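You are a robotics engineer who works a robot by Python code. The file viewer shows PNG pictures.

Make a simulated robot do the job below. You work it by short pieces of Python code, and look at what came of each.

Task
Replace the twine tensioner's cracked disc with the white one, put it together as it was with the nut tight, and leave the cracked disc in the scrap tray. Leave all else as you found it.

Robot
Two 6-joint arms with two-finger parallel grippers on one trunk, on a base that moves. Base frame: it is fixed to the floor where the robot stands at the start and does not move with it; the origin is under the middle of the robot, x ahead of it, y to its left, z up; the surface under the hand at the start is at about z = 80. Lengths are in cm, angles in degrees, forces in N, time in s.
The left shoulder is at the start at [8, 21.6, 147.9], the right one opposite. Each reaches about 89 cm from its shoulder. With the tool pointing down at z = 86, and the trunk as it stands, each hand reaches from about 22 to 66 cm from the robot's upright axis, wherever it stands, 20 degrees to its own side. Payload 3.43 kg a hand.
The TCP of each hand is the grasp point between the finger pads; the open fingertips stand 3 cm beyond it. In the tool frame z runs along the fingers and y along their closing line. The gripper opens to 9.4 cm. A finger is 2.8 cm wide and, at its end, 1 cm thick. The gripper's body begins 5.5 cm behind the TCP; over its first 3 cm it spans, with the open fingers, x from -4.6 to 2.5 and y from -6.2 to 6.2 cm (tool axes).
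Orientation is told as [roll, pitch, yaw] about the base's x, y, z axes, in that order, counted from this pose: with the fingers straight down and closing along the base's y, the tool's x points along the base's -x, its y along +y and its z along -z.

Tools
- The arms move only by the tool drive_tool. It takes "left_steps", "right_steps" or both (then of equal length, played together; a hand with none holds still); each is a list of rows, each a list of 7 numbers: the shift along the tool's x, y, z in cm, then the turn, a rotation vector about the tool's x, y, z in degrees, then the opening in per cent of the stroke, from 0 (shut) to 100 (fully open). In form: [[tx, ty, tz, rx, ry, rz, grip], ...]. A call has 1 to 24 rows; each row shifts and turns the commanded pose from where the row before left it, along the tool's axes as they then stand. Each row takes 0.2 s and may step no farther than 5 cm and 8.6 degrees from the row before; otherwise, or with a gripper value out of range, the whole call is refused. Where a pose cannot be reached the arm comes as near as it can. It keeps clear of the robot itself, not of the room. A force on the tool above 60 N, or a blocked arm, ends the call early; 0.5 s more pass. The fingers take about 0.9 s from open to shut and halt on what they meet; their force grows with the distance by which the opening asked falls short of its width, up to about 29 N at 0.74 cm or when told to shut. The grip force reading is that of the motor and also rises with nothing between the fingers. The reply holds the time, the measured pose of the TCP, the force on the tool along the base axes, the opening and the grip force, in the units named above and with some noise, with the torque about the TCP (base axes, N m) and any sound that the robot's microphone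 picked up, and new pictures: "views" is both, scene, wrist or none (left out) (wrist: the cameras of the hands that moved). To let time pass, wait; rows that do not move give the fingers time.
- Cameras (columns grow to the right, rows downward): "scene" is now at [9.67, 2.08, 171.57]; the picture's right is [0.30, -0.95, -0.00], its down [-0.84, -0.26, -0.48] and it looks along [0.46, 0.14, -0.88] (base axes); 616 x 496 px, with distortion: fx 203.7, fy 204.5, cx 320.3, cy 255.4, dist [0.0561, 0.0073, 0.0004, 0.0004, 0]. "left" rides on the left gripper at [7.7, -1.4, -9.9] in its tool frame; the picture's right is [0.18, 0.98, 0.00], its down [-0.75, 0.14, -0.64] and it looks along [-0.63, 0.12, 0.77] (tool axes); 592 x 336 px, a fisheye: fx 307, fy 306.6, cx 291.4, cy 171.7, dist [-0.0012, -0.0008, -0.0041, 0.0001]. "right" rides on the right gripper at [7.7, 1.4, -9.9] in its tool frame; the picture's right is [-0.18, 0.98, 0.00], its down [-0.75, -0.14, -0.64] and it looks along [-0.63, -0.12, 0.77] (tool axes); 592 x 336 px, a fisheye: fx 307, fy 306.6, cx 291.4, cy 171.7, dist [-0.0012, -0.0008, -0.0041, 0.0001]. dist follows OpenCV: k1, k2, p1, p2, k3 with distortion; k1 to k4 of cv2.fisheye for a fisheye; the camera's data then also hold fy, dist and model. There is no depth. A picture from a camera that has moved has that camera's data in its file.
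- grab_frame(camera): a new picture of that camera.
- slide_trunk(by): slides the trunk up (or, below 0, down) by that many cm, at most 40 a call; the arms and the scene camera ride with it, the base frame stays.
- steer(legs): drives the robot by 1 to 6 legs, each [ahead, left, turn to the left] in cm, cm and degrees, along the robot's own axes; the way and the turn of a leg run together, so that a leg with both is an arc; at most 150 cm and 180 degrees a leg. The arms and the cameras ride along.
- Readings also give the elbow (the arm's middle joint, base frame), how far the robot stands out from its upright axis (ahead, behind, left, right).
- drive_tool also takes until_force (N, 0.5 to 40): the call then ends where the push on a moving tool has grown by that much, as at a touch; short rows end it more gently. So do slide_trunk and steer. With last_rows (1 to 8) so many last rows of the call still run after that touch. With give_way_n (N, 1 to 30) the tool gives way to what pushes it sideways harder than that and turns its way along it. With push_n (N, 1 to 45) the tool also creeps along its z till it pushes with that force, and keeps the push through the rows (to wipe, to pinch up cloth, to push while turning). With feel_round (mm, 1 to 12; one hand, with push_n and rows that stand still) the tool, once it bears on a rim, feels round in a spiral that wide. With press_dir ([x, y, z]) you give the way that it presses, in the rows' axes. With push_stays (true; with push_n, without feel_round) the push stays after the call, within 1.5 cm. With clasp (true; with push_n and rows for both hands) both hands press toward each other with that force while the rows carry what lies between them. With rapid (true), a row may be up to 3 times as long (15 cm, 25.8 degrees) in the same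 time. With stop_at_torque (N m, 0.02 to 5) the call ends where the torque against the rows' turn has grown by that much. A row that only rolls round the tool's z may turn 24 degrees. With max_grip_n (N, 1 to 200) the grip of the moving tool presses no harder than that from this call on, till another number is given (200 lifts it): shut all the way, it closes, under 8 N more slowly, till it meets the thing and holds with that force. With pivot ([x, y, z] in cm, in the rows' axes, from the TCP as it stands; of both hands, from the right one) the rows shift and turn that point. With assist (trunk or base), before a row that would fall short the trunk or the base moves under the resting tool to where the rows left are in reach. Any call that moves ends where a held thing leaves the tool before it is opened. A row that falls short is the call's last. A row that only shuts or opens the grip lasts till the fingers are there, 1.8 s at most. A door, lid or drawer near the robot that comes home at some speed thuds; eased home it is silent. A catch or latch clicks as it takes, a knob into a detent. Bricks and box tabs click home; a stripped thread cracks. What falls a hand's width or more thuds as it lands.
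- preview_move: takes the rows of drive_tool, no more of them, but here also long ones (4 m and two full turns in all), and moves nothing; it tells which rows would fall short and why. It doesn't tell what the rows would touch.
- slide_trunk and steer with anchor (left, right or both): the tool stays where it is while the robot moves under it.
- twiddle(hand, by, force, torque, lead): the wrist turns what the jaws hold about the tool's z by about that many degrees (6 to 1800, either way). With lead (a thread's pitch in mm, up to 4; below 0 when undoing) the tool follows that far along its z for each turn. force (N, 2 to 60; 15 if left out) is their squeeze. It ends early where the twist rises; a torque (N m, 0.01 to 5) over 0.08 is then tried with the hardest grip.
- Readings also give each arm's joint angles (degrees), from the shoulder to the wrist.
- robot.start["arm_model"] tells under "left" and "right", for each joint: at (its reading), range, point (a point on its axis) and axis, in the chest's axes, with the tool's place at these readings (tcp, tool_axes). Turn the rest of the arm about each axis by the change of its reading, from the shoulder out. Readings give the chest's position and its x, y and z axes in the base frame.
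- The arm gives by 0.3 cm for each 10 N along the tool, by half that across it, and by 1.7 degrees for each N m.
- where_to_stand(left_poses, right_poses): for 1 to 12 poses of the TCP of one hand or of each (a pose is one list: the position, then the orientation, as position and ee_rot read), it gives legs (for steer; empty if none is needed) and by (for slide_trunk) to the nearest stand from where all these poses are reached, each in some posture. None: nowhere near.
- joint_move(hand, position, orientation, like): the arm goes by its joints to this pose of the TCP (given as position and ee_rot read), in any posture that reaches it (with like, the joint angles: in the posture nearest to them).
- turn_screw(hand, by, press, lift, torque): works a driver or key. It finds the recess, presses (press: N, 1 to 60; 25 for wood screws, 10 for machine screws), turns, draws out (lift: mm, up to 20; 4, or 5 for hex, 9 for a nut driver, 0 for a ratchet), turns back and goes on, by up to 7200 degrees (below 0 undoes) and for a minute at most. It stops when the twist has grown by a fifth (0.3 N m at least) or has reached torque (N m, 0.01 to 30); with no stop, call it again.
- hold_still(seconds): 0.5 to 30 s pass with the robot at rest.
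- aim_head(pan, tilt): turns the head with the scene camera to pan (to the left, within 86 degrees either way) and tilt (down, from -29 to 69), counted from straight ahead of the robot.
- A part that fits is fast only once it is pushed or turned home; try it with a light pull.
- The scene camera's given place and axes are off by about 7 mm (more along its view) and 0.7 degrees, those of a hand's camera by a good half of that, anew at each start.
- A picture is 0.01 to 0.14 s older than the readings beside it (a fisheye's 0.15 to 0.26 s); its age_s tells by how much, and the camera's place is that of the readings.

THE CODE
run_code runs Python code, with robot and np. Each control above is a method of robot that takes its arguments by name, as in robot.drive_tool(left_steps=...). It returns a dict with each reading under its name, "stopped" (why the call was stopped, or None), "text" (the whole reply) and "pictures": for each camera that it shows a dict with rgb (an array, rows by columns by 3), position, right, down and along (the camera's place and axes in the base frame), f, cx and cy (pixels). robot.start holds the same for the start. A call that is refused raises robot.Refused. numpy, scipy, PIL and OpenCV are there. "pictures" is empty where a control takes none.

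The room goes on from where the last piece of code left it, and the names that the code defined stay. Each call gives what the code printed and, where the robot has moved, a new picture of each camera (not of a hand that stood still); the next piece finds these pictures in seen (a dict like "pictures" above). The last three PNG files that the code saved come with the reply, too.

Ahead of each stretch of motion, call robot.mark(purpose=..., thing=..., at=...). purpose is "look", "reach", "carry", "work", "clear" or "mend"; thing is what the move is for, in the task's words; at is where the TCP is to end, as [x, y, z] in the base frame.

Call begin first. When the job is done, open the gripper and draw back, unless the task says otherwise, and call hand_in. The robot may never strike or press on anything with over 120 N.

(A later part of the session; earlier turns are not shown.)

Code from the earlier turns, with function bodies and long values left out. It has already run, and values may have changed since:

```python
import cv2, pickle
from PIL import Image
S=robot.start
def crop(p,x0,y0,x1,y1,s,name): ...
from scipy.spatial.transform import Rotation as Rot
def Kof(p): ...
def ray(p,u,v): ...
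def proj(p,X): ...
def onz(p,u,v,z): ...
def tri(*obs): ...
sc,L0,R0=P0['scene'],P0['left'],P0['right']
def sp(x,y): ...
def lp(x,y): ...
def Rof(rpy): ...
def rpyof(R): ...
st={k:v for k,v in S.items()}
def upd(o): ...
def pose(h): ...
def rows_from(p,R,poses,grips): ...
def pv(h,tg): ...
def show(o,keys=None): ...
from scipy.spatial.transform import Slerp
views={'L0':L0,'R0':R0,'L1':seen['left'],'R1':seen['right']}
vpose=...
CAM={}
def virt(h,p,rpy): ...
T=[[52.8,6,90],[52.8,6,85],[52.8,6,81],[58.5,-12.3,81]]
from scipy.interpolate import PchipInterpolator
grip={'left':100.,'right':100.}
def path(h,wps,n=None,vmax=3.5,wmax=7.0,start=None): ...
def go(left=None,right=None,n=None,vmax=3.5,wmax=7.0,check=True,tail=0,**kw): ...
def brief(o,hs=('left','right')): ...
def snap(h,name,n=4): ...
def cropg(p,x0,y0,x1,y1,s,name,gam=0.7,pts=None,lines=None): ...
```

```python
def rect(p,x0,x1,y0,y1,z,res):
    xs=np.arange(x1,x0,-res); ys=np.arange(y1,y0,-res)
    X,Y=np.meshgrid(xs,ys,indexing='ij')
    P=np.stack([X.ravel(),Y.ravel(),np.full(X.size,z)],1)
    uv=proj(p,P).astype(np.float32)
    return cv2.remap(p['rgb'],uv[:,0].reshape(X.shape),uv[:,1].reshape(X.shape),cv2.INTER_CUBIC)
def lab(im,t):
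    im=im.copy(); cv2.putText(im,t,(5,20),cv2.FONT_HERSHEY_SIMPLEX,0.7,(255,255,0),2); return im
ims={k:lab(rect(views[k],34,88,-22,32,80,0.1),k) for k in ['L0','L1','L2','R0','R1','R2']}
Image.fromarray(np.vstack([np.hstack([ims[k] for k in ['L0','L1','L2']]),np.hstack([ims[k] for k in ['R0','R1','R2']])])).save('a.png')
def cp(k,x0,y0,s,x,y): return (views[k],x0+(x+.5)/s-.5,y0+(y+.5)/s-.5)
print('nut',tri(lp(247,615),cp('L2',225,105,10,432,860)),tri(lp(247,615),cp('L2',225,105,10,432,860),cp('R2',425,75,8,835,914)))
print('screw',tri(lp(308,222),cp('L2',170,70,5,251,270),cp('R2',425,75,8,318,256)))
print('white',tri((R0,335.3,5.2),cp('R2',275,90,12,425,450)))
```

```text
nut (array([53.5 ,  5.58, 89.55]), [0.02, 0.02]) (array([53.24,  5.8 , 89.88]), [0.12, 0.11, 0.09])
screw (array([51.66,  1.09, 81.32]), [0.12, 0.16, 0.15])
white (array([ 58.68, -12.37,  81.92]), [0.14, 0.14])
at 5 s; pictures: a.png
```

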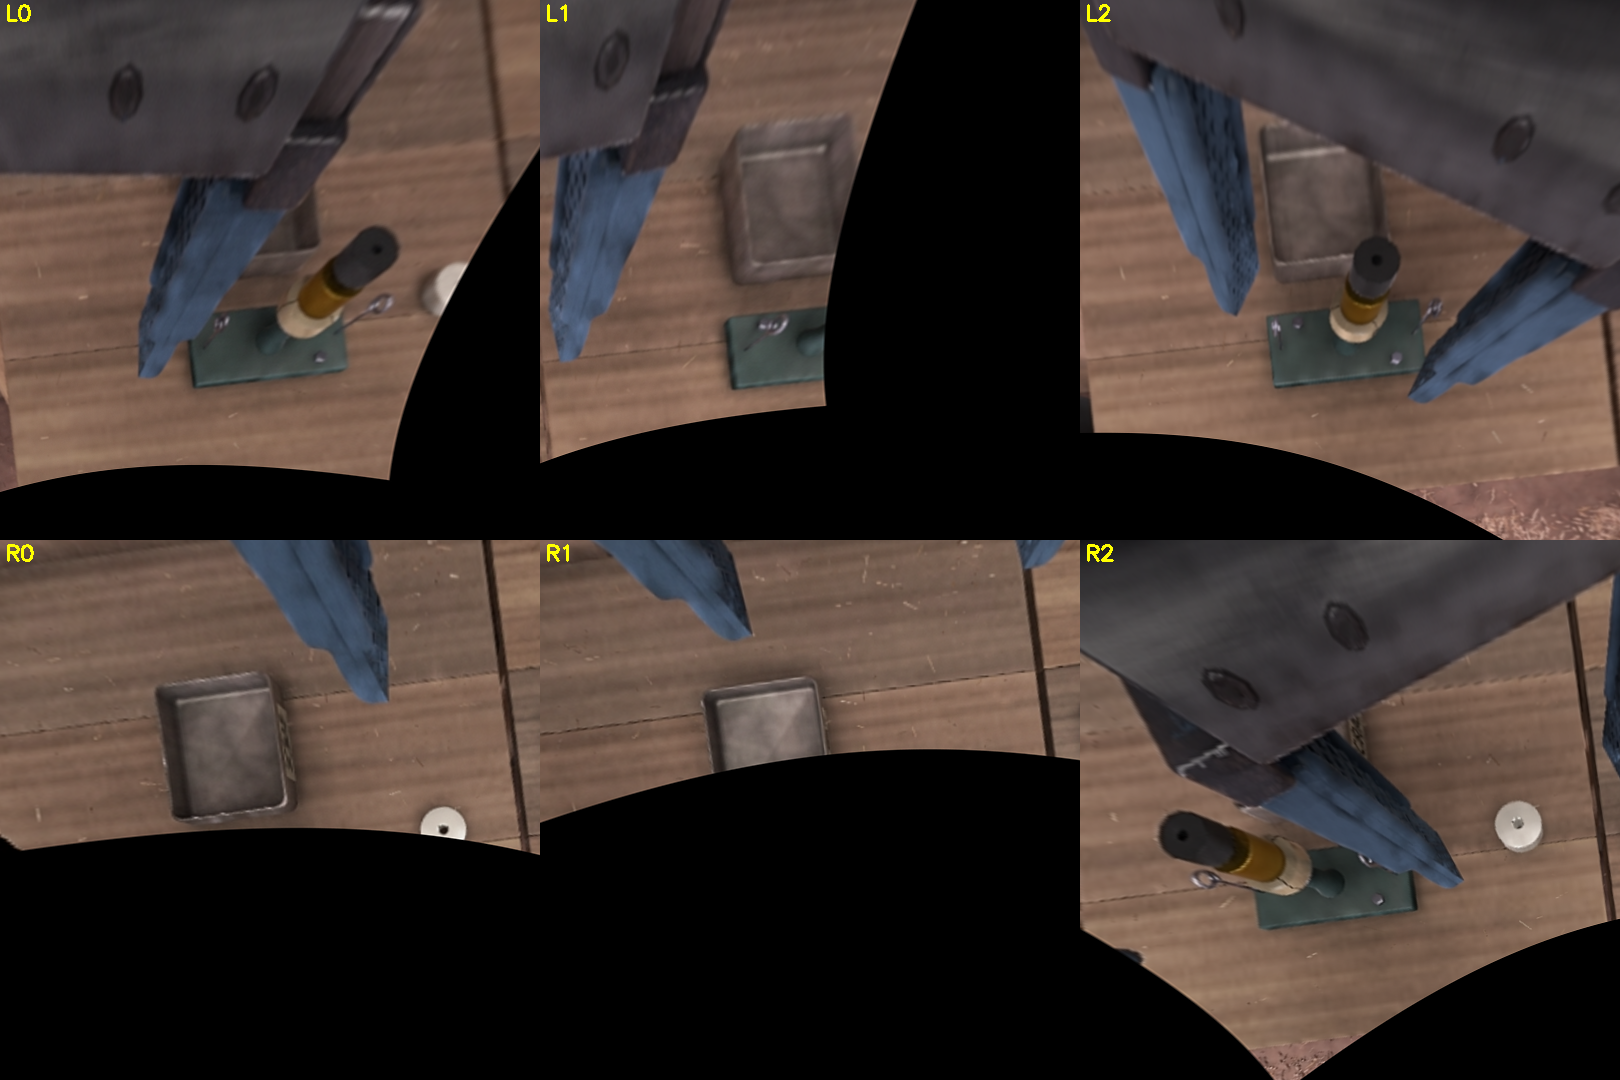

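```python
a=cropg(views['L2'],120,80,220,200,5,None,0.6); b=cropg(views['L2'],350,115,450,235,5,None,0.6)
c=cropg(views['R2'],130,115,230,235,5,None,0.6); d=cropg(views['R2'],370,80,470,200,5,None,0.6)
Image.fromarray(np.vstack([np.hstack([a,b]),np.hstack([c,d])])).save('a.png')
SCR={'L2':[(131,246),(207,261),(395,278),(453,279)],'R2':[(125,279),(182,279),(372,263),(451,248)]}
Image.fromarray(np.vstack([np.hstack([cropg(views[k],u-15,v-15,u+15,v+15,10,None,0.45) for u,v in SCR[k]]) for k in SCR])).save('b.png')
```

```text
at 5 s; pictures: a.png, b.png
```

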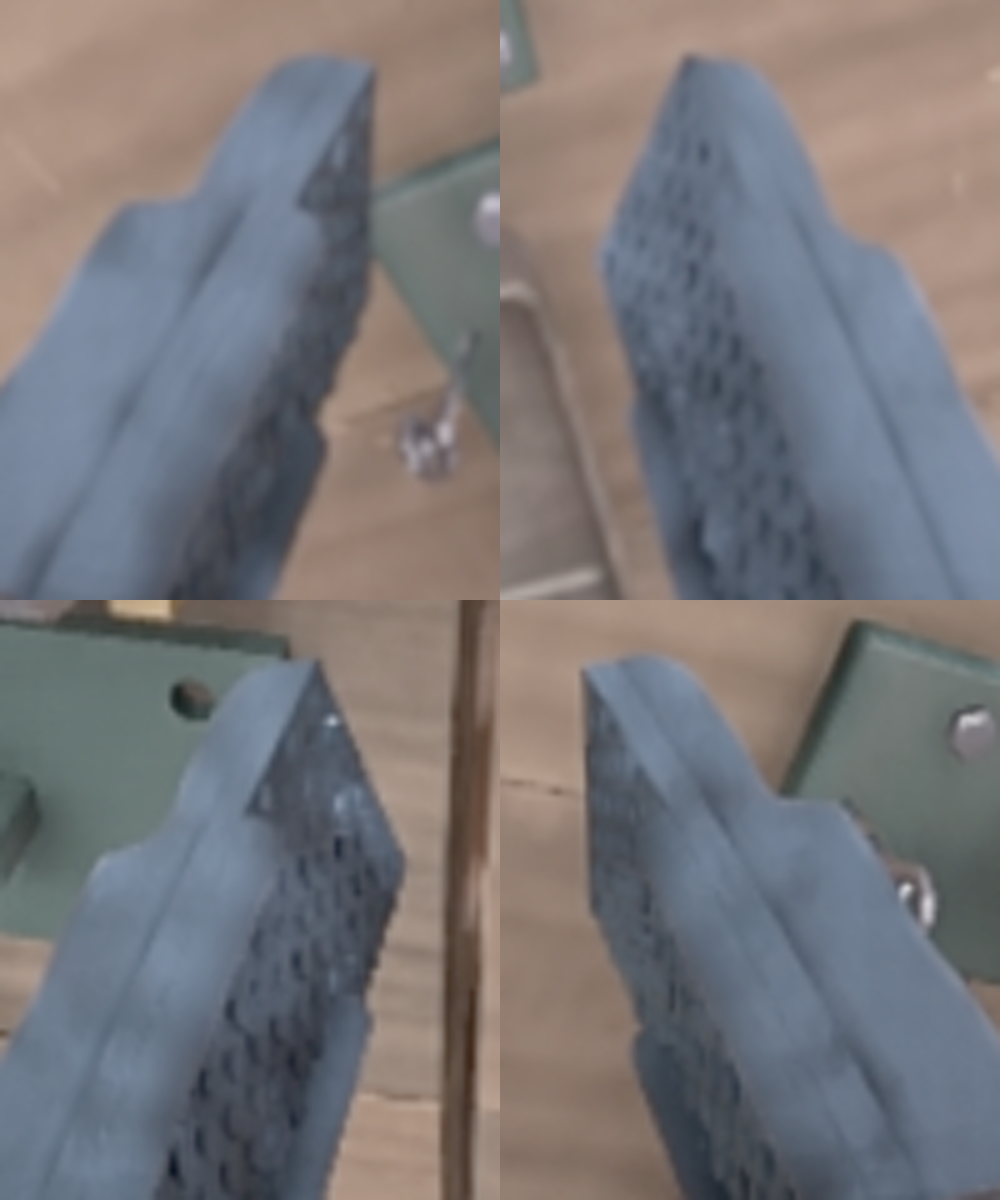

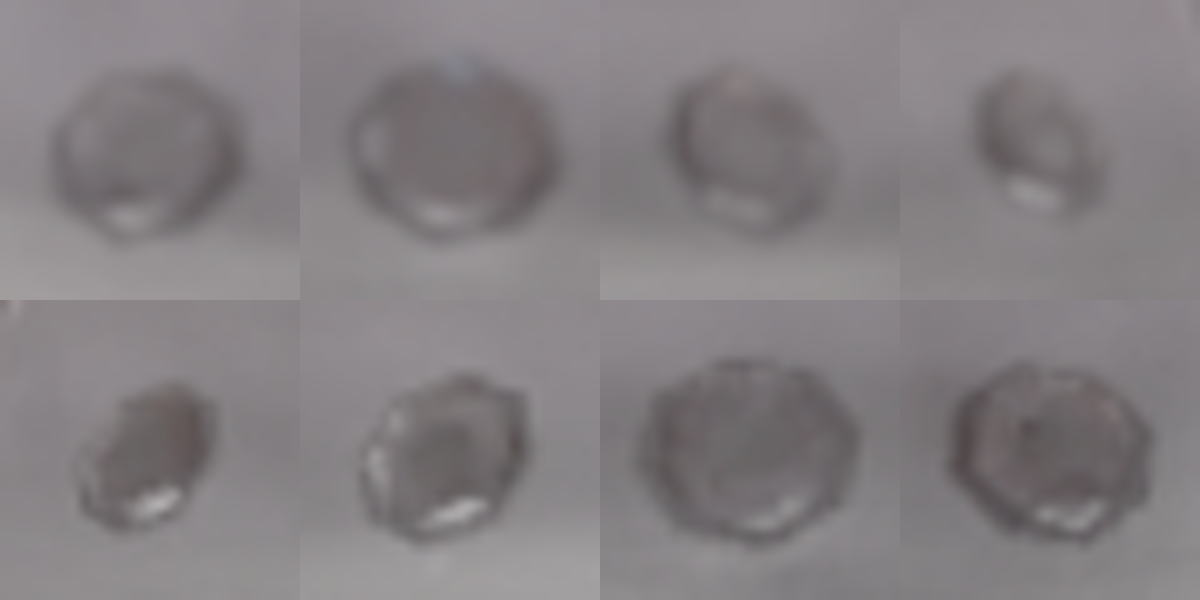

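```python
from scipy.optimize import least_squares
for h in CAM:
    m=CAM[h]; A=Rot.from_matrix(np.stack([m['right'],m['down'],m['along']],1)).as_matrix()
    m['right'],m['down'],m['along']=A.T
def hand(k): return 'left' if k[0]=='L' else 'right'
def camat(h,p,R,d,base=None):
    m=CAM[h]; A=Rot.from_rotvec(d[3:6],degrees=True).as_matrix()@np.stack([m['right'],m['down'],m['along']],1)
    c=dict(base if base is not None else L0); B=R@A
    c.update(position=p+R@(m['pos']+d[:3]),right=B[:,0],down=B[:,1],along=B[:,2]); return c
def uvc(x0,y0,s,x,y): return (x0+(x+.5)/s-.5,y0+(y+.5)/s-.5)
OBS=[] # view, name, u,v,sigma
def add(k,n,uv,s=0.6): OBS.append((k,n,uv[0],uv[1],s))
add('L0','nut',uvc(0,60,6,247,615)); add('L2','nut',uvc(225,105,10,432,860)); add('R2','nut',uvc(425,75,8,835,914))
add('L0','scr1',uvc(0,60,6,308,222)); add('L2','scr1',uvc(170,70,5,251,270)); add('R2','scr1',uvc(425,75,8,318,256))
add('L0','c1',uvc(0,60,6,212,175),1); add('L2','c1',uvc(170,70,5,122,258),1.5); add('R2','c1',uvc(425,75,8,145,98),1)
add('L0','c2',uvc(0,60,6,845,120),1); add('L2','c2',uvc(170,70,5,845,2),1); add('R2','c2',uvc(425,75,8,922,372),1)
add('L0','eL',uvc(0,60,6,817,305),1); add('L2','eL',uvc(170,70,5,843,178),1); add('R2','eL',uvc(425,75,8,788,545),1)
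add('L0','eR',uvc(0,60,6,283,318),1); add('L2','eR',uvc(170,70,5,224,383),1); add('R2','eR',uvc(425,75,8,112,358),1.2)
add('R0','white',(335.3,5.0)); add('R2','white',uvc(275,90,12,427,447))
FOBS=[('left',9.4,1,-1,194.6,92.6),('left',9.4,-1,-1,193.2,140.6),('left',9.4,1,1,387.6,125.6),('left',9.4,-1,1,369.6,167),
      ('right',9.38,1,-1,193.2,126.6),('right',9.38,-1,-1,210.6,166.2),('right',9.38,1,1,386.2,93.2),('right',9.38,-1,1,388,141.6)]
SOBS=[('left',0,-1,130.3,246.0),('left',1,-1,206.9,260.6),('left',1,1,394.7,277.6),('left',0,1,451.4,277.8),
      ('right',0,-1,124.2,279.3),('right',1,-1,181.0,279.5),('right',1,1,371.5,262.6),('right',0,1,450.7,247.8)]
D={'left':np.zeros(6),'right':np.zeros(6)}; DV={}
PL=[] # plane matches (k1,uv1,k2,uv2)
def V(k):
    p,R=vpose[k]; e=DV.get(k,np.zeros(6))
    return camat(hand(k),p+e[:3],Rot.from_rotvec(e[3:],degrees=True).as_matrix()@R,D[hand(k)],views[k])
PTS={}
def BA(verbose=True):
    global ZT,FG
    names=sorted({o[1] for o in OBS}); ks=sorted({o[0] for o in OBS}|{m[0] for m in PL}|{m[2] for m in PL})
    X0=[tri(*[(V(k),u,v) for k,n2,u,v,s in OBS if n2==n])[0] for n in names]
    x0=np.concatenate([D['left'],D['right'],[1.0,3.0,0.0],[2.5,4,-5.5,2.5,2,-5.5],[80],np.zeros(6*len(ks)),np.ravel(X0)])
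    def f(x,det=False):
        d={'left':x[:6],'right':x[6:12]}; a,zt,dw=x[12:15]; sx=x[15:21].reshape(2,3); zt0=x[21]
        E=x[22:22+6*len(ks)].reshape(-1,6); X=x[22+6*len(ks):].reshape(-1,3)
        C={k:camat(hand(k),vpose[k][0]+e[:3],Rot.from_rotvec(e[3:],degrees=True).as_matrix()@vpose[k][1],d[hand(k)]) for k,e in zip(ks,E)}
        CT={h:camat(h,np.zeros(3),np.eye(3),d[h]) for h in d}
        r1=[(proj(C[k],X[names.index(n)])[0]-[u,v])/s for k,n,u,v,s in OBS]
        r2=[(proj(CT[h],[sxx*a,sy*(w+dw)/2,zt])[0]-[u,v])/(0.7 if sxx>0 else 1.2) for h,w,sxx,sy,u,v in FOBS]
        r3=[(proj(CT[h],sx[i]*[1,sy,1])[0]-[u,v])/0.5 for h,i,sy,u,v in SOBS]
        r4=[]
        for k1,uv1,k2,uv2 in PL:
            r4.append((proj(C[k2],onz(C[k1],*uv1,zt0))[0]-uv2)/0.6)
        pr=[x[:12]/np.tile([.25,.25,.25,.3,.3,.3],2),[(zt-3)/.1,dw/.1,(a-1)/1],(sx.ravel()-[2.5,4,-5.5,2.5,2,-5.5])/2,[(zt0-80)/1],
            np.concatenate([e/(np.array([.04,.04,.04,.07,.07,.07])*(2 if k[1:] in('0','1') else 1)) for k,e in zip(ks,E)])]
        if det: return r1,r2,r3,r4
        return np.concatenate([np.ravel(r1),np.ravel(r2),np.ravel(r3),np.ravel(r4)]+[np.ravel(q) for q in pr])
    s=least_squares(f,x0,loss='soft_l1',f_scale=2.0); x=s.x
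    cov=np.linalg.inv(s.jac.T@s.jac); sd=np.sqrt(np.diag(cov))
    D['left']=x[:6];D['right']=x[6:12]; ZT=x[21]; FG=x[12:15]
    for k,e in zip(ks,x[22:22+6*len(ks)].reshape(-1,6)): DV[k]=e
    for i,n in enumerate(names): PTS[n]=x[22+6*len(ks)+3*i:][:3]
    if verbose:
        print('cost',round(s.cost,1),'L',x[:6].round(2),sd[:6].round(2),'\nR',x[6:12].round(2),sd[6:12].round(2),'\nfinger',x[12:15].round(2),'scr',x[15:21].round(2),'table',ZT.round(2),sd[21].round(2))
        for i,n in enumerate(names): print(' ',n,PTS[n].round(2),sd[22+6*len(ks)+3*i:][:3].round(2))
        r=f(x,True); print('rms',[round(float(np.sqrt(np.mean(np.square(q)))),2) if len(q) else None for q in r])
        print('worst',[(o[0],o[1],np.round(q*o[4],1).tolist()) for o,q in zip(OBS,r[0]) if np.linalg.norm(q)>1.8])
        print('fing',np.round(r[1],1).tolist())
BA()
```

```text
cost 10.7 L [ 0.26 -0.05  0.1  -0.01 -0.07 -0.23] [0.09 0.05 0.12 0.13 0.23 0.17] 
R [ 0.11  0.05  0.16 -0.15  0.46  0.32] [0.09 0.05 0.12 0.13 0.23 0.18] 
finger [1.35 2.96 0.05] scr [ 2.33  3.89 -6.27  2.36  2.13 -6.28] table 80.0 1.0
  c1 [50.88 -1.82 80.52] [0.12 0.1  0.2 ]
  c2 [49.05 12.72 80.63] [0.13 0.09 0.21]
  eL [52.34 12.08 80.9 ] [0.14 0.09 0.21]
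  eR [53.93 -0.6  80.82] [0.13 0.1  0.2 ]
  nut [53.14  5.76 89.67] [0.1  0.07 0.15]
  scr1 [51.51  1.05 81.13] [0.11 0.07 0.17]
  white [ 58.35 -12.34  81.59] [0.21 0.12 0.38]
rms [0.46, 0.54, 0.25, None]
worst []
fing [[-0.0, 0.6], [0.5, -0.5], [-0.6, -0.2], [-0.1, -0.1], [-0.4, -0.5], [0.2, 1.5], [0.4, 0.1], [-0.4, -0.6]]
at 5 s; pictures: none, as the robot has not moved
```

```python
def gray(im): return cv2.cvtColor(im,cv2.COLOR_RGB2GRAY).astype(np.float32)
def woodmask(im):
    f=im.astype(float); r,g,b=f[...,0],f[...,1],f[...,2]
    return (r>g*1.1)&(g>b*1.02)&(r<b*2.0)&(r>50)
def match(k1,k2,z=80,res=0.08,box=(38,86,-18,30),w=14,sr=9,maxn=14):
    c1,c2=V(k1),V(k2); x0,x1,y0,y1=box
    A=rect(c1,*box,z,res);B=rect(c2,*box,z,res)
    m=cv2.erode((woodmask(cv2.blur(A,(5,5)))&woodmask(cv2.blur(B,(5,5)))).astype(np.uint8),np.ones((2*w+5,2*w+5),np.uint8),borderValue=0)
    a=gray(A);b=gray(B); a=cv2.GaussianBlur(a,(0,0),1.2)-cv2.GaussianBlur(a,(0,0),5); b=cv2.GaussianBlur(b,(0,0),1.2)-cv2.GaussianBlur(b,(0,0),5)
    pts=cv2.goodFeaturesToTrack(a,60,0.05,20,mask=m,blockSize=9)
    out=[]
    if pts is None: return out
    for j,i in pts[:,0].astype(int):
        if min(i,j)<w+sr or i+w+sr>=a.shape[0] or j+w+sr>=a.shape[1]: continue
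        X=np.array([x1-i*res,y1-j*res,z])
        if 48<X[0]<75 and -3<X[1]<16: continue
        r=cv2.matchTemplate(b[i-w-sr:i+w+sr+1,j-w-sr:j+w+sr+1],a[i-w:i+w+1,j-w:j+w+1],cv2.TM_CCOEFF_NORMED)
        ii,jj=np.unravel_index(r.argmax(),r.shape)
        if r.max()<0.75 or min(ii,jj)<3 or max(ii,jj)>2*sr-3: continue
        ring=max(r[ii-3:ii+4,jj-3].max(),r[ii-3:ii+4,jj+3].max(),r[ii-3,jj-3:jj+4].max(),r[ii+3,jj-3:jj+4].max())
        if r.max()-ring<0.06: continue
        di=0.5*(r[ii-1,jj]-r[ii+1,jj])/(r[ii-1,jj]-2*r[ii,jj]+r[ii+1,jj]); dj=0.5*(r[ii,jj-1]-r[ii,jj+1])/(r[ii,jj-1]-2*r[ii,jj]+r[ii,jj+1])
        X2=X-np.array([(ii+di-sr)*res,(jj+dj-sr)*res,0])
        out.append((k1,proj(c1,X)[0],k2,proj(c2,X2)[0]))
    return out[:maxn]
import itertools
PL.clear()
for k1,k2 in itertools.combinations(['L0','L1','L2','R0','R1','R2'],2):
    m=match(k1,k2); PL+=m; print(k1,k2,len(m),end='; ')
BA()
def circ(c,r,z,n=48,ph=0):
    t=np.linspace(0,2*np.pi,n+1)+np.radians(ph); return np.stack([c[0]+r*np.cos(t),c[1]+r*np.sin(t),np.full(n+1,z)],1)
c=PTS['nut']; zt=c[2]
def model(c,zt): return [(circ(c,1.3,zt),(255,0,0)),(circ(c,1.3,zt-1.5),(255,0,0)),(circ(c,1.45,zt-1.8),(0,255,0)),(circ(c,1.45,zt-3.8),(0,255,0)),(circ(c,2.1,zt-3.8),(0,0,255)),(circ(c,2.1,zt-4.9),(0,0,255))]
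cropg(V('R2'),465,115,560,210,10,'a.png',lines=model(c,zt))
cropg(V('L2'),225,105,315,215,10,'b.png',0.6,lines=model(c,zt))
cropg(V('L0'),20,100,100,185,10,'c.png',0.6,lines=model(c,zt))
```

```text
L0 L1 10; L0 L2 11; L0 R0 7; L0 R1 6; L0 R2 14; L1 L2 7; L1 R0 5; L1 R1 1; L1 R2 3; L2 R0 1; L2 R1 0; L2 R2 11; R0 R1 8; R0 R2 13; R1 R2 7; cost 44.1 L [ 0.36 -0.09  0.05 -0.08 -0.24 -0.38] [0.07 0.03 0.12 0.08 0.11 0.09] 
R [ 0.2   0.11  0.1  -0.08  0.32  0.54] [0.07 0.03 0.12 0.07 0.12 0.09] 
finger [1.37 2.98 0.12] scr [ 2.36  3.94 -6.3   2.36  2.17 -6.3 ] table 79.93 0.13
  c1 [50.92 -1.8  80.54] [0.11 0.1  0.18]
  c2 [49.09 12.78 80.65] [0.11 0.08 0.18]
  eL [52.4  12.14 80.91] [0.12 0.08 0.18]
  eR [54.   -0.57 80.83] [0.12 0.09 0.17]
  nut [53.18  5.81 89.71] [0.09 0.05 0.13]
  scr1 [51.57  1.08 81.15] [0.09 0.05 0.14]
  white [ 58.44 -12.35  81.44] [0.13 0.07 0.27]
rms [0.47, 0.59, 0.21, 0.5]
worst []
fing [[-0.1, 0.3], [0.4, -0.5], [-0.8, -0.0], [-0.4, 0.0], [-0.2, -0.0], [0.6, 1.8], [0.4, -0.2], [-0.2, -0.6]]
at 5 s; pictures: a.png, b.png, c.png
```

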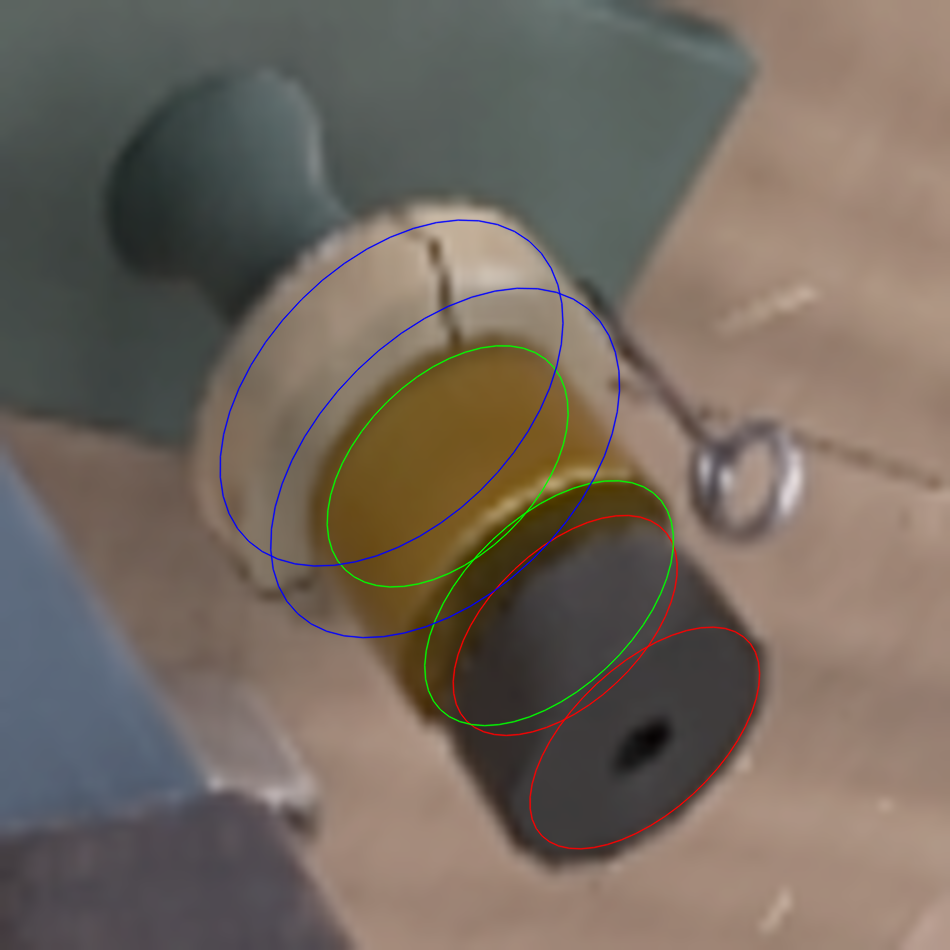

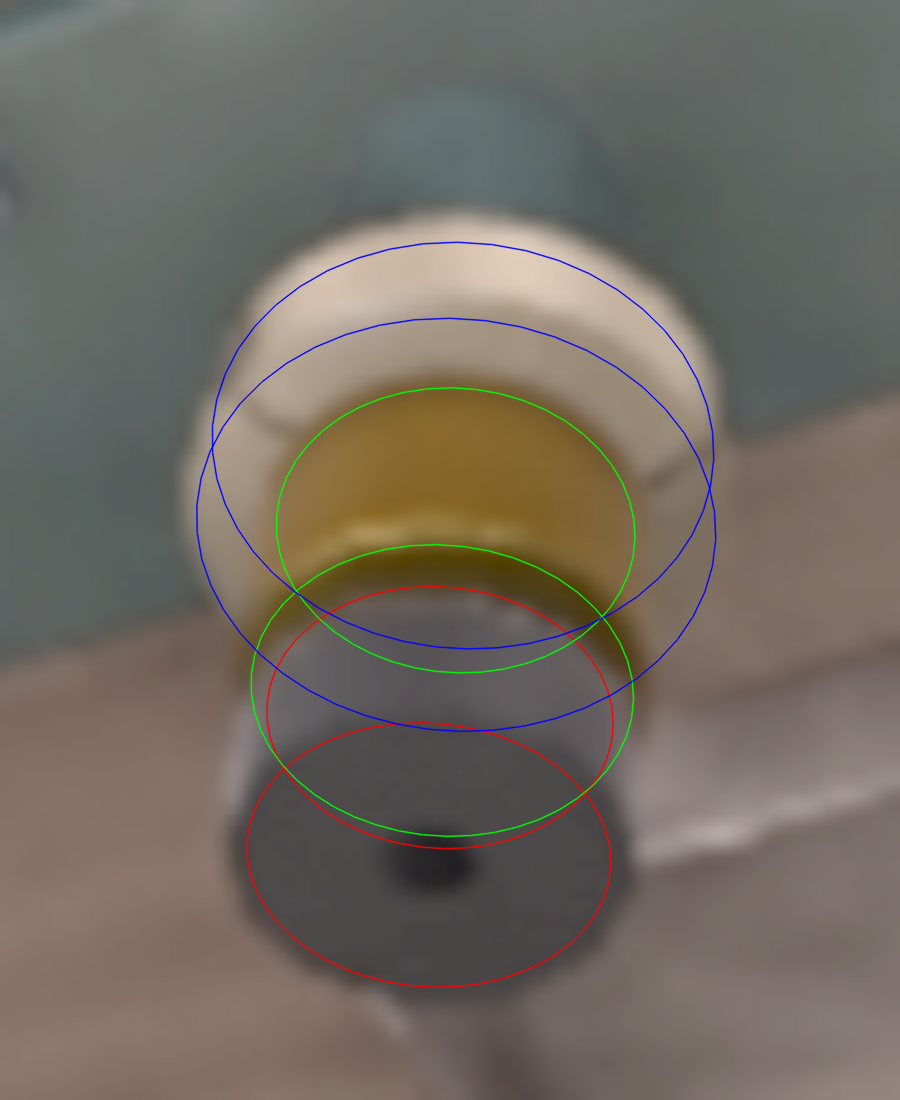

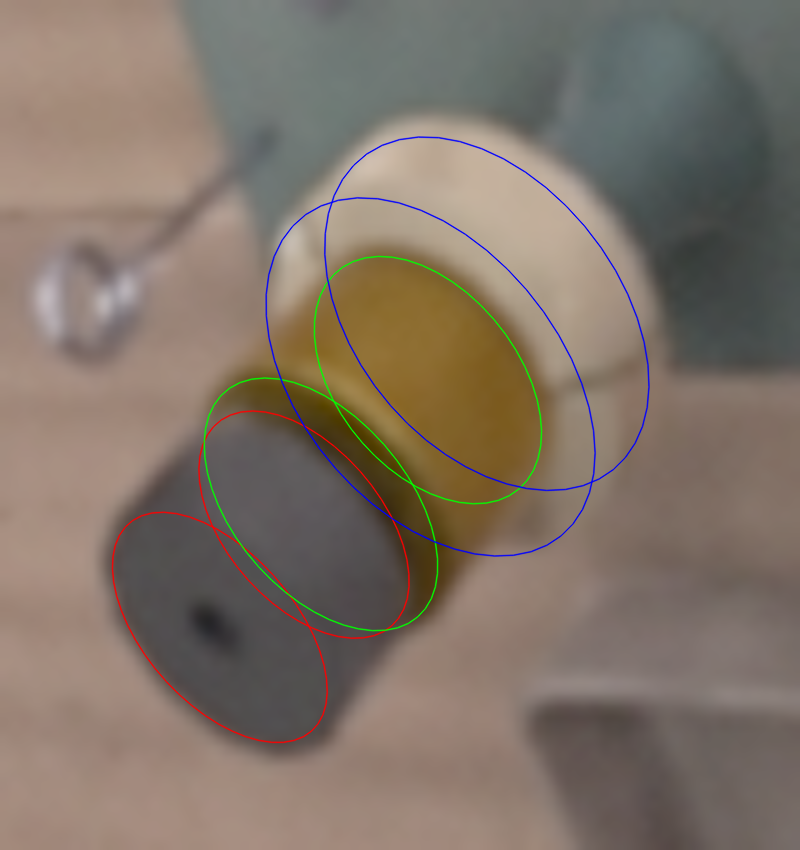

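```python
c=PTS['nut']; zt=c[2]
def model(c,zt): return [(circ(c,1.42,zt),(255,0,0)),(circ(c,1.42,zt-1.2),(255,0,0)),(circ(c,1.55,zt-1.8),(0,255,0)),(circ(c,1.55,zt-3.8),(0,255,0)),(circ(c,2.25,zt-3.8),(0,0,255)),(circ(c,2.25,zt-5.0),(0,0,255))]
cropg(V('R2'),465,115,560,210,10,'a.png',lines=model(c,zt))
ims=[]
for k in ['L0','L2','R2']:
    im=rect(V(k),c[0]-2,c[0]+2,c[1]-2,c[1]+2,zt,0.01); ims.append((255*np.clip(im/110.,0,1)**0.8).astype(np.uint8))
Image.fromarray(np.hstack(ims)).save('b.png')
from scipy.ndimage import map_coordinates
def radial(k,c,z,r0,r1,angs,ch=None):
    v=V(k); g=v['rgb'].astype(float); g=g[...,0] if ch is None else g@np.array(ch)
    rs=np.arange(r0,r1,0.01); out=[]
    for a in np.radians(angs):
        uv=proj(v,np.stack([c[0]+rs*np.cos(a),c[1]+rs*np.sin(a),np.full(len(rs),z)],1))
        s=map_coordinates(g,[uv[:,1],uv[:,0]],order=3); gr=np.abs(np.gradient(s))**3
        out.append((rs*gr).sum()/gr.sum())
    return np.array(out)
for k,a0,a1 in [('L2',-110,70),('R2',10,170),('L0',-130,30)]:
    an=np.arange(a0,a1,2.); r=radial(k,c,zt,1.15,1.7,an); a=np.radians(an)
    for N in (8,10,12,14,16):
        A=np.stack([np.ones_like(a),np.cos(a),np.sin(a),np.cos(2*a),np.sin(2*a),np.cos(N*a),np.sin(N*a)],1); w=np.linalg.lstsq(A,r,rcond=None)[0]
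        print(k,N,'mean',r.mean().round(3),'amp',np.hypot(*w[5:]).round(4),'corner at',(np.degrees(np.arctan2(w[6],w[5]))/N).round(1))
```

```text
L2 8 mean 1.479 amp 0.0063 corner at -11.4
L2 10 mean 1.479 amp 0.0017 corner at -15.5
L2 12 mean 1.479 amp 0.02 corner at 7.2
L2 14 mean 1.479 amp 0.0089 corner at 3.7
L2 16 mean 1.479 amp 0.0042 corner at -0.7
R2 8 mean 1.444 amp 0.0029 corner at 3.9
R2 10 mean 1.444 amp 0.0049 corner at 5.6
R2 12 mean 1.444 amp 0.0161 corner at 5.0
R2 14 mean 1.444 amp 0.0096 corner at -11.9
R2 16 mean 1.444 amp 0.0013 corner at -8.1
L0 8 mean 1.437 amp 0.0034 corner at -17.7
L0 10 mean 1.437 amp 0.0073 corner at -13.3
L0 12 mean 1.437 amp 0.0178 corner at 8.3
L0 14 mean 1.437 amp 0.0055 corner at -0.5
L0 16 mean 1.437 amp 0.0085 corner at 4.0
at 5 s; pictures: a.png, b.png
```

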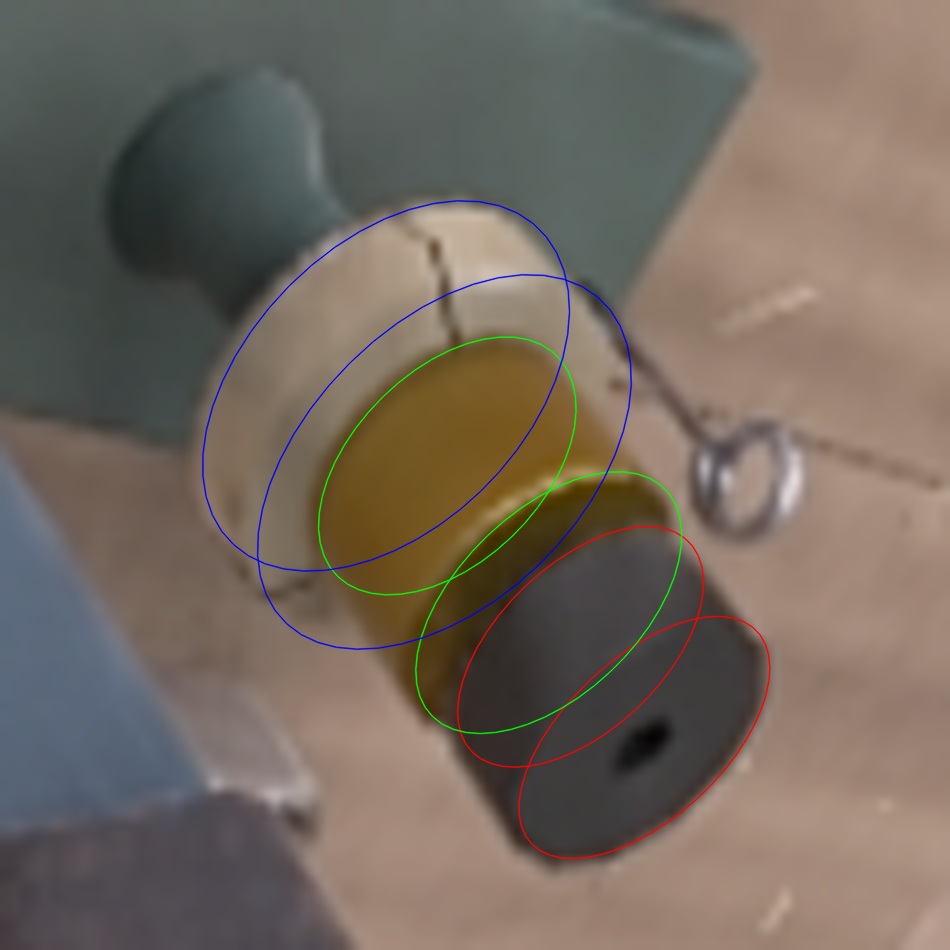

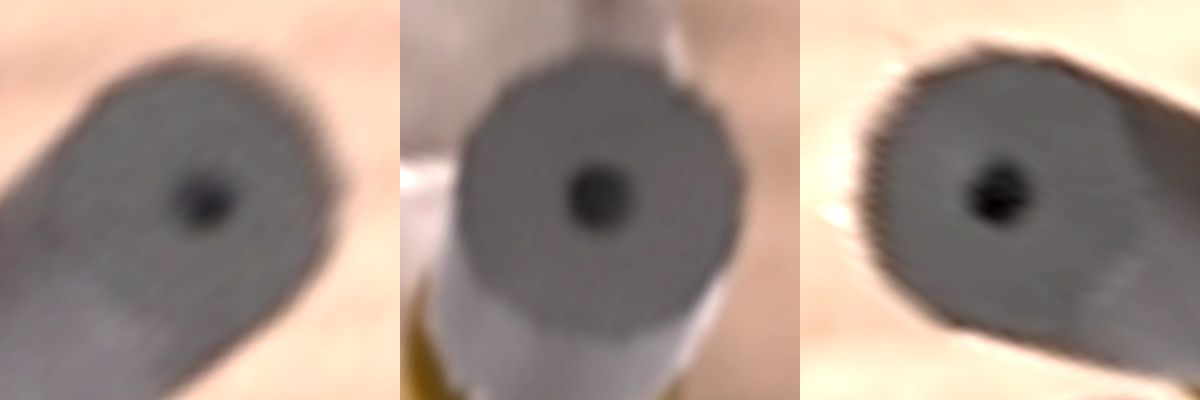

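```python
robot.mark(purpose='reach',thing="twine tensioner's nut",at=[53.18,5.81,91.3])
o=go(left=[([52.0,6.4,94.9],[0,0,-12],60),([53.18,5.81,93.2],[0,0,-8],50)],vmax=2.2)
snap('left','L3',8); print(vpose['L3'][0],rpyof(vpose['L3'][1]))
def fingerlines(k,w):
    p,R=vpose[k]; out=[]
    for sy in(-1,1):
        q=np.array([[1.37,sy*w/2,1.5],[1.37,sy*w/2,2.98],[-1.37,sy*w/2,2.98],[-1.37,sy*w/2,1.5]]); out.append((p+q@R.T,(255,255,0)))
    return out
cropg(V('L3'),200,40,380,190,6,'a.png',0.6,pts=[c],lines=model(c,zt)[:1]+fingerlines('L3',st['left_opening']+.1))
cropg(V('L3'),200,40,380,190,6,'b.png',0.6)
```

```text
t 6.5 stopped None {}
  left [53.12, 5.71, 93.39] [-0.2, 0.1, -8.2] F [-0.4, 0.3, -0.2] T [0.0, -0.05, 0.03] open 4.66 gf 0.0
[53.0190612   5.6799364  93.47055314] [-0.17977212 -0.20969066 -8.46442511]
at 7 s; pictures: scene, left, a.png, b.png
```

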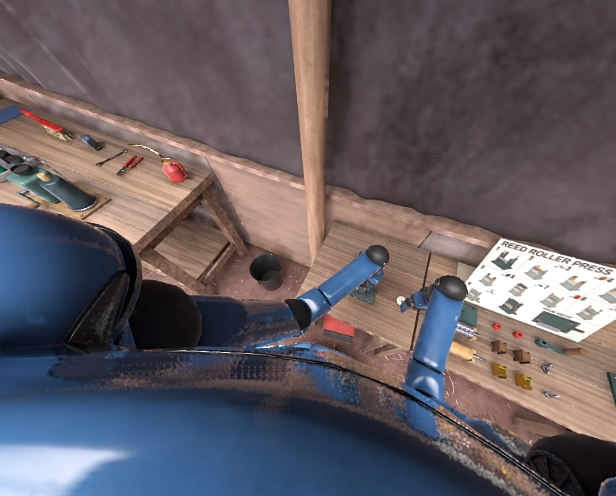

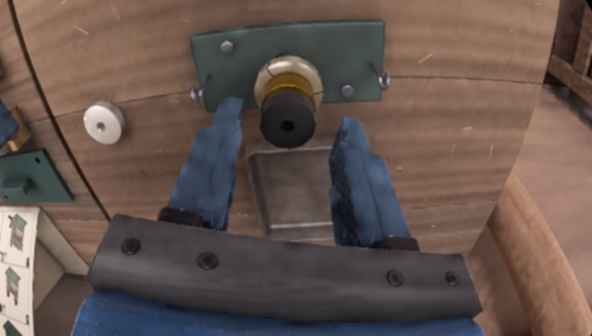

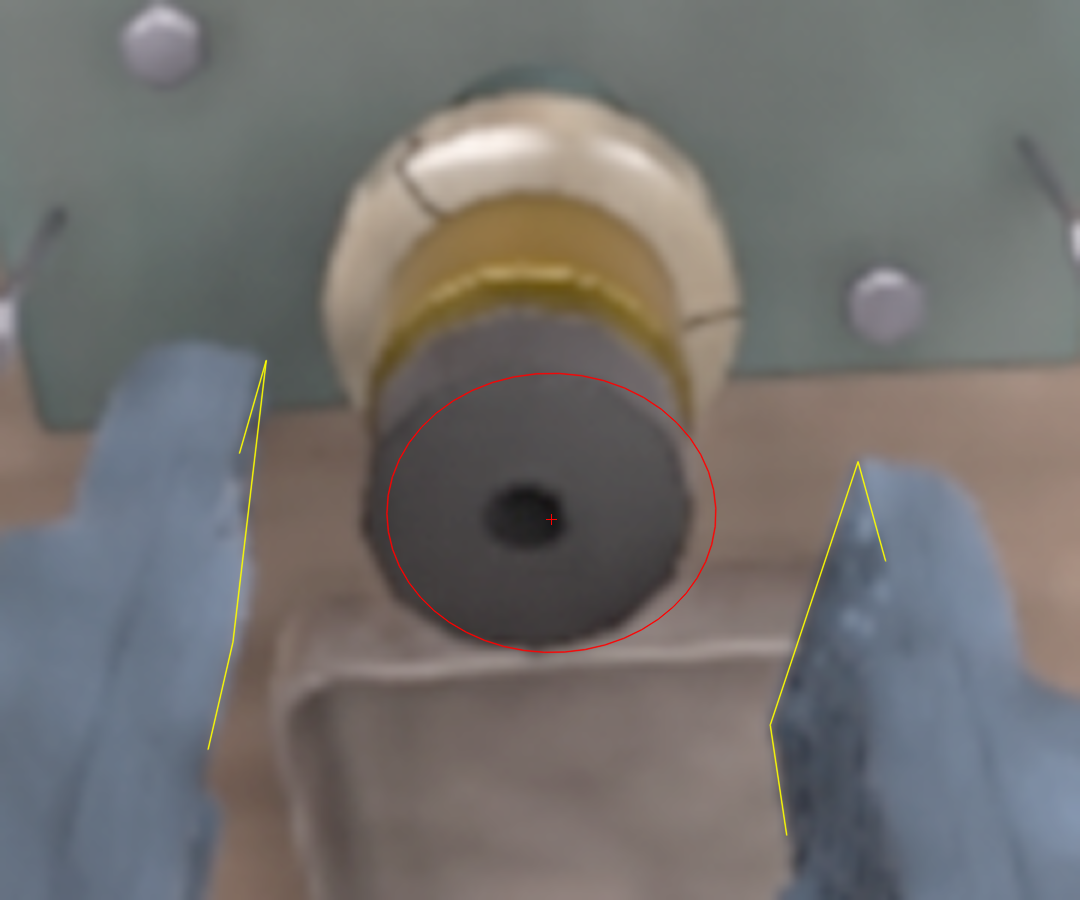

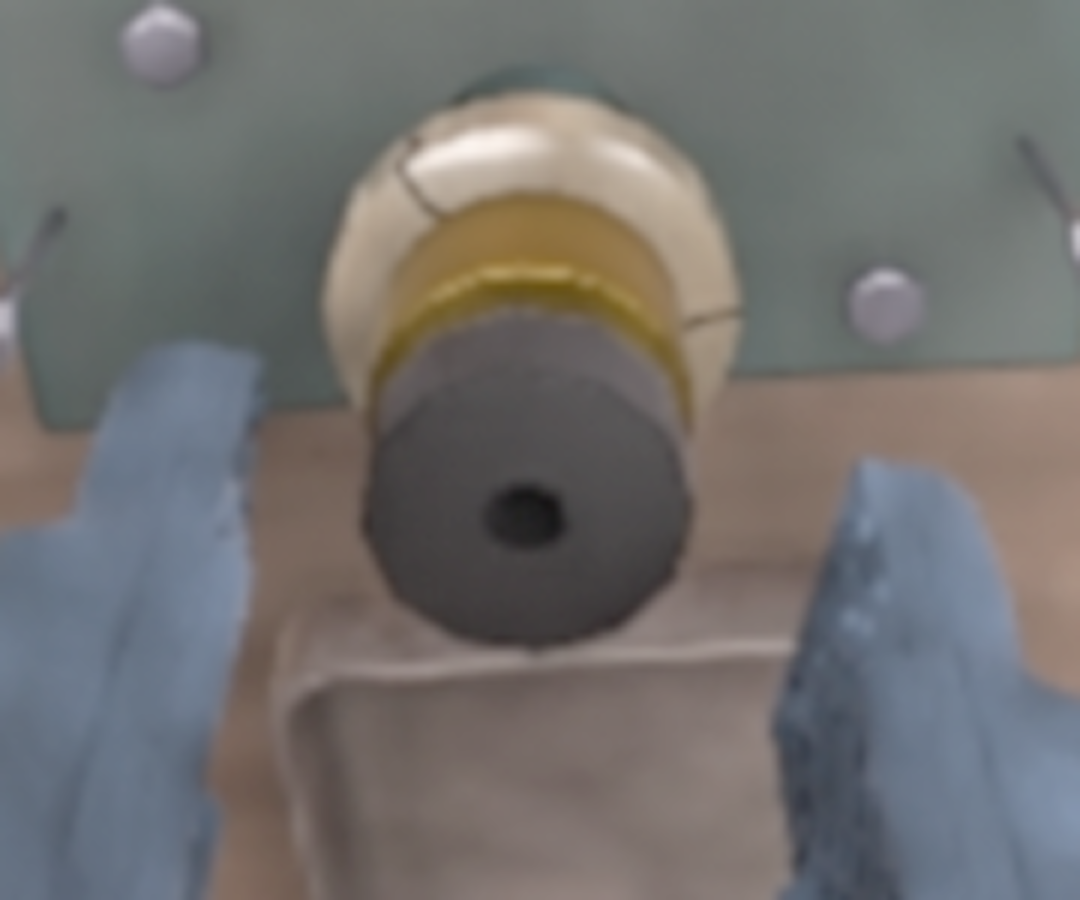

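```python
for i in range(5):
    o=robot.grab_frame(camera='left'); q=o['pictures']['left']; print(q['position'],q['right'],q['along'],q['age_s'],o['taken'])
print(o['text'])
add('L3','nut',uvc(200,40,6,526,517),0.4); add('L3','scr1',uvc(200,40,6,162,47),0.5); add('L3','eL',uvc(200,40,6,1023,143),1); add('L3','eR',uvc(200,40,6,60,213),1)
add('L3','scr2',uvc(200,40,6,886,306),0.5); add('L2','scr2',uvc(170,70,5,782,310),0.6)
FOBS+=[('left',4.66,1,-1,*uvc(200,40,6,263,356)),('left',4.66,1,1,*uvc(200,40,6,864,459)),('left',4.66,-1,1,*uvc(200,40,6,775,722))]
for k in ['L0','L1','L2','R0','R2']:
    m=match('L3',k); PL+=m; print(k,len(m),end='; ')
BA()
print({k:v.round(2) for k,v in DV.items()})
cropg(V('L3'),70,90,140,160,12,'a.png',1.0,pts=[PTS['white']])
```

```text
[ 45.2    5.51 103.32] [-0.0385  0.9993 -0.0032] [ 0.6414  0.0222 -0.7669] 0.245 
[ 45.2    5.51 103.32] [-0.0385  0.9993 -0.0032] [ 0.6414  0.0222 -0.7669] 0.245 
[ 45.2    5.51 103.32] [-0.0385  0.9993 -0.0032] [ 0.6414  0.0222 -0.7669] 0.245 
[ 45.2    5.51 103.32] [-0.0385  0.9993 -0.0032] [ 0.6414  0.0222 -0.7669] 0.245 
[ 45.2    5.51 103.32] [-0.0385  0.9993 -0.0032] [ 0.6414  0.0222 -0.7669] 0.245 
taken
L0 12; L1 14; L2 14; R0 7; R2 13; cost 80.8 L [ 0.4  -0.08 -0.   -0.06 -0.27 -0.27] [0.06 0.03 0.11 0.07 0.09 0.09] 
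R [ 0.23  0.12  0.06 -0.04  0.3   0.57] [0.06 0.03 0.11 0.07 0.1  0.09] 
finger [1.38 2.99 0.17] scr [ 2.38  3.95 -6.34  2.39  2.17 -6.34] table 79.92 0.12
  c1 [50.93 -1.85 80.54] [0.11 0.1  0.17]
  c2 [49.1  12.73 80.64] [0.11 0.07 0.18]
  eL [52.46 12.08 80.88] [0.1  0.06 0.17]
  eR [54.02 -0.62 80.83] [0.1  0.07 0.17]
  nut [53.23  5.73 89.71] [0.07 0.04 0.13]
  scr1 [51.59  1.   81.15] [0.08 0.04 0.14]
  scr2 [54.98 10.5  81.  ] [0.15 0.06 0.28]
  white [ 58.45 -12.4   81.43] [0.13 0.07 0.26]
rms [0.5, 0.58, 0.22, 0.5]
worst []
fing [[-0.1, 0.2], [0.4, -0.5], [-0.6, -0.4], [-0.2, -0.1], [-0.1, -0.3], [0.7, 1.8], [0.8, -0.5], [-0.0, -0.7], [-0.0, 0.6], [-0.7, 0.3], [-0.3, 0.3]]
{'L0': array([ 0.01, -0.03, -0.03, -0.05,  0.02,  0.07]), 'L2': array([ 0.1 ,  0.01, -0.05,  0.07,  0.  ,  0.12]), 'R0': array([ 0.06, -0.01, -0.03, -0.04, -0.05,  0.03]), 'R2': array([-0.01, -0.05, -0.05, -0.02, -0.  , -0.05]), 'L1': array([-0.06, -0.13,  0.05, -0.18, -0.04,  0.05]), 'R1': array([-0.  ,  0.  ,  0.03,  0.03,  0.01,  0.03]), 'L3': array([-0.08,  0.14,  0.23, -0.  , -0.03, -0.19])}
at 7 s; pictures: a.png
```

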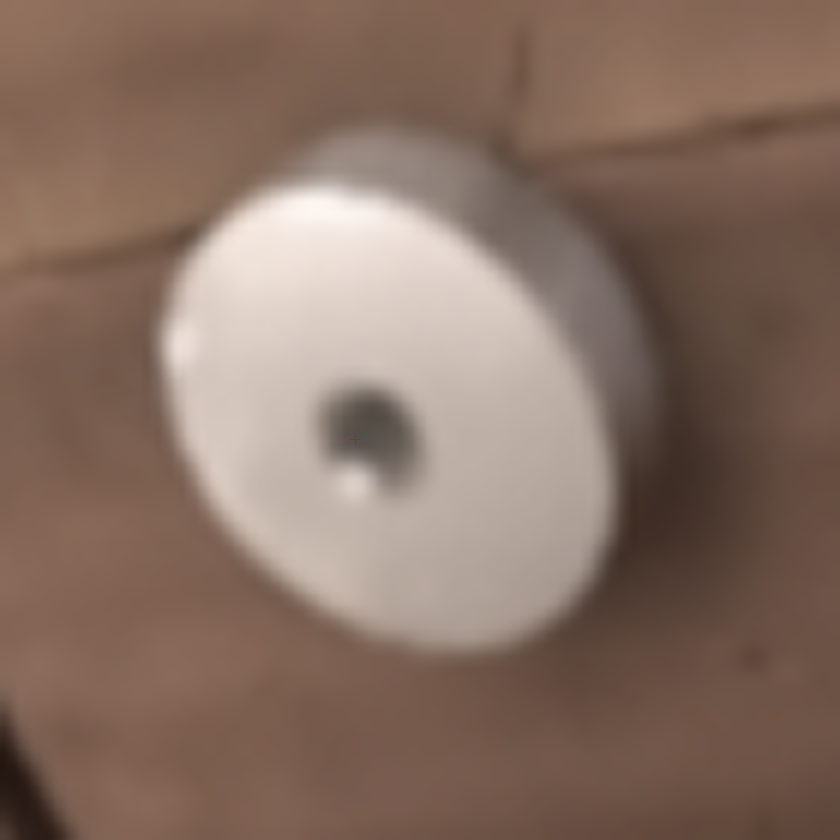

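```python
import time
print(views['L3']['position'],views['L3']['right'],views['L3']['along'])
time.sleep(0.5)
snap('left','L4',4); print(views['L4']['position'],vpose['L4'][0],rpyof(vpose['L4'][1]))
a=gray(views['L3']['rgb'])[20:150,230:350]; b=gray(views['L4']['rgb'])[20:150,230:350]
print(cv2.phaseCorrelate(a,b), np.abs(a-b).mean())
q1=robot.grab_frame(camera='left')['pictures']['left']['rgb'].astype(float);q2=robot.grab_frame(camera='left')['pictures']['left']['rgb'].astype(float); print(np.abs(q1-q2).mean())
cropg(V('L4'),200,40,380,190,6,'b.png',0.6,pts=[PTS['nut'],PTS['scr1'],PTS['scr2']])
```

```text
[ 45.2    5.51 103.32] [-0.0385  0.9993 -0.0032] [ 0.6414  0.0222 -0.7669]
[ 45.2    5.51 103.32] [53.0190612   5.6799364  93.47055314] [-0.17977212 -0.20969066 -8.46442511]
((-0.0009257726249529696, 0.5143097291990699), 0.9735254396038291) 0.494359
1.2396922592235091
at 7 s; pictures: b.png
```

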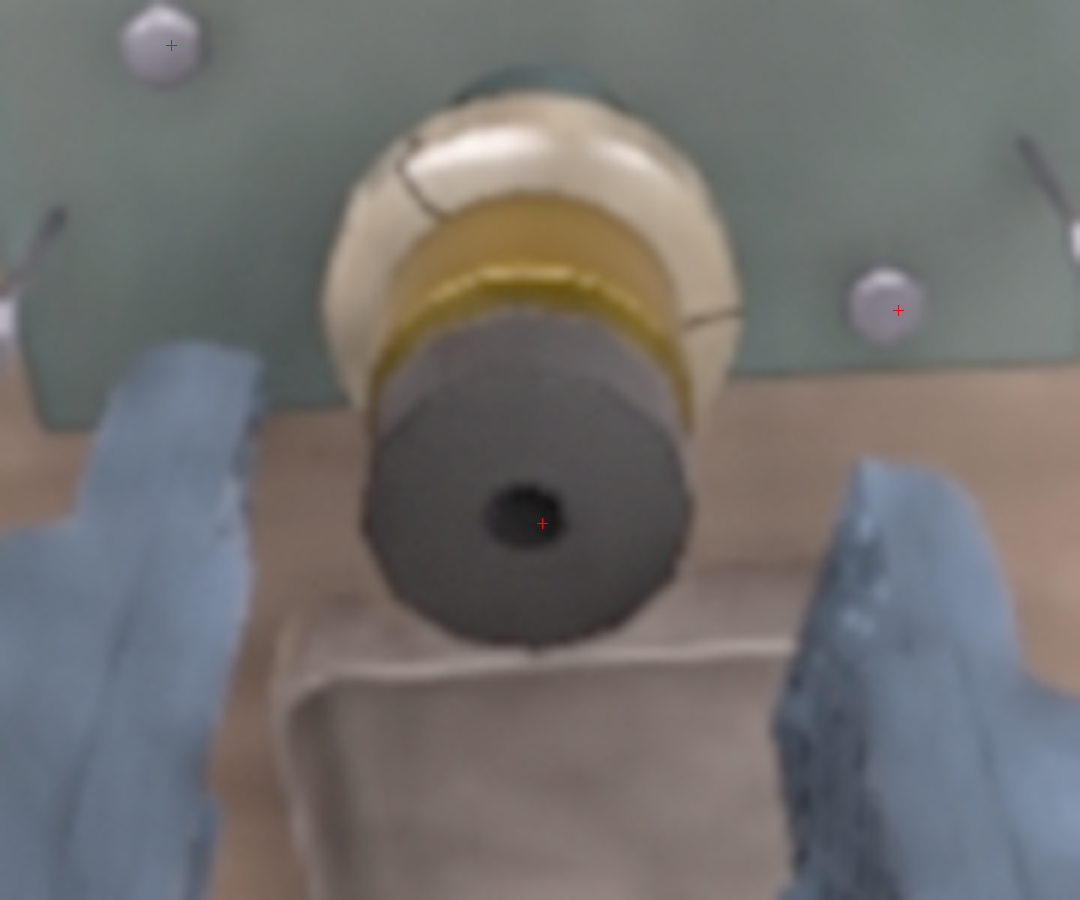

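```python
st['left_position']=[53.07,5.72,93.43]; st['left_ee_rot']=[-0.15,-0.05,-8.3]
o=go(left=[([53.23,5.73,91.3],[0,0,-8],42)],n=3,tail=2)
snap('left','L4',6); print(vpose['L4'][0].round(2),rpyof(vpose['L4'][1]).round(2))
c=PTS['nut']; zt=c[2]
cropg(V('L4'),200,40,380,210,6,'a.png',0.6,pts=[c,PTS['scr1'],PTS['scr2']],lines=model(c,zt)[:1]+fingerlines('L4',st['left_opening']+.17))
```

```text
t 7.6 stopped None {}
  left [53.44, 5.82, 91.21] [-0.3, 0.0, -7.8] F [0.6, 0.3, 0.6] T [-0.02, 0.02, 0.02] open 3.97 gf 0.1
[53.28  5.68 91.29] [-0.23 -0.   -7.82]
at 8 s; pictures: scene, left, a.png
```

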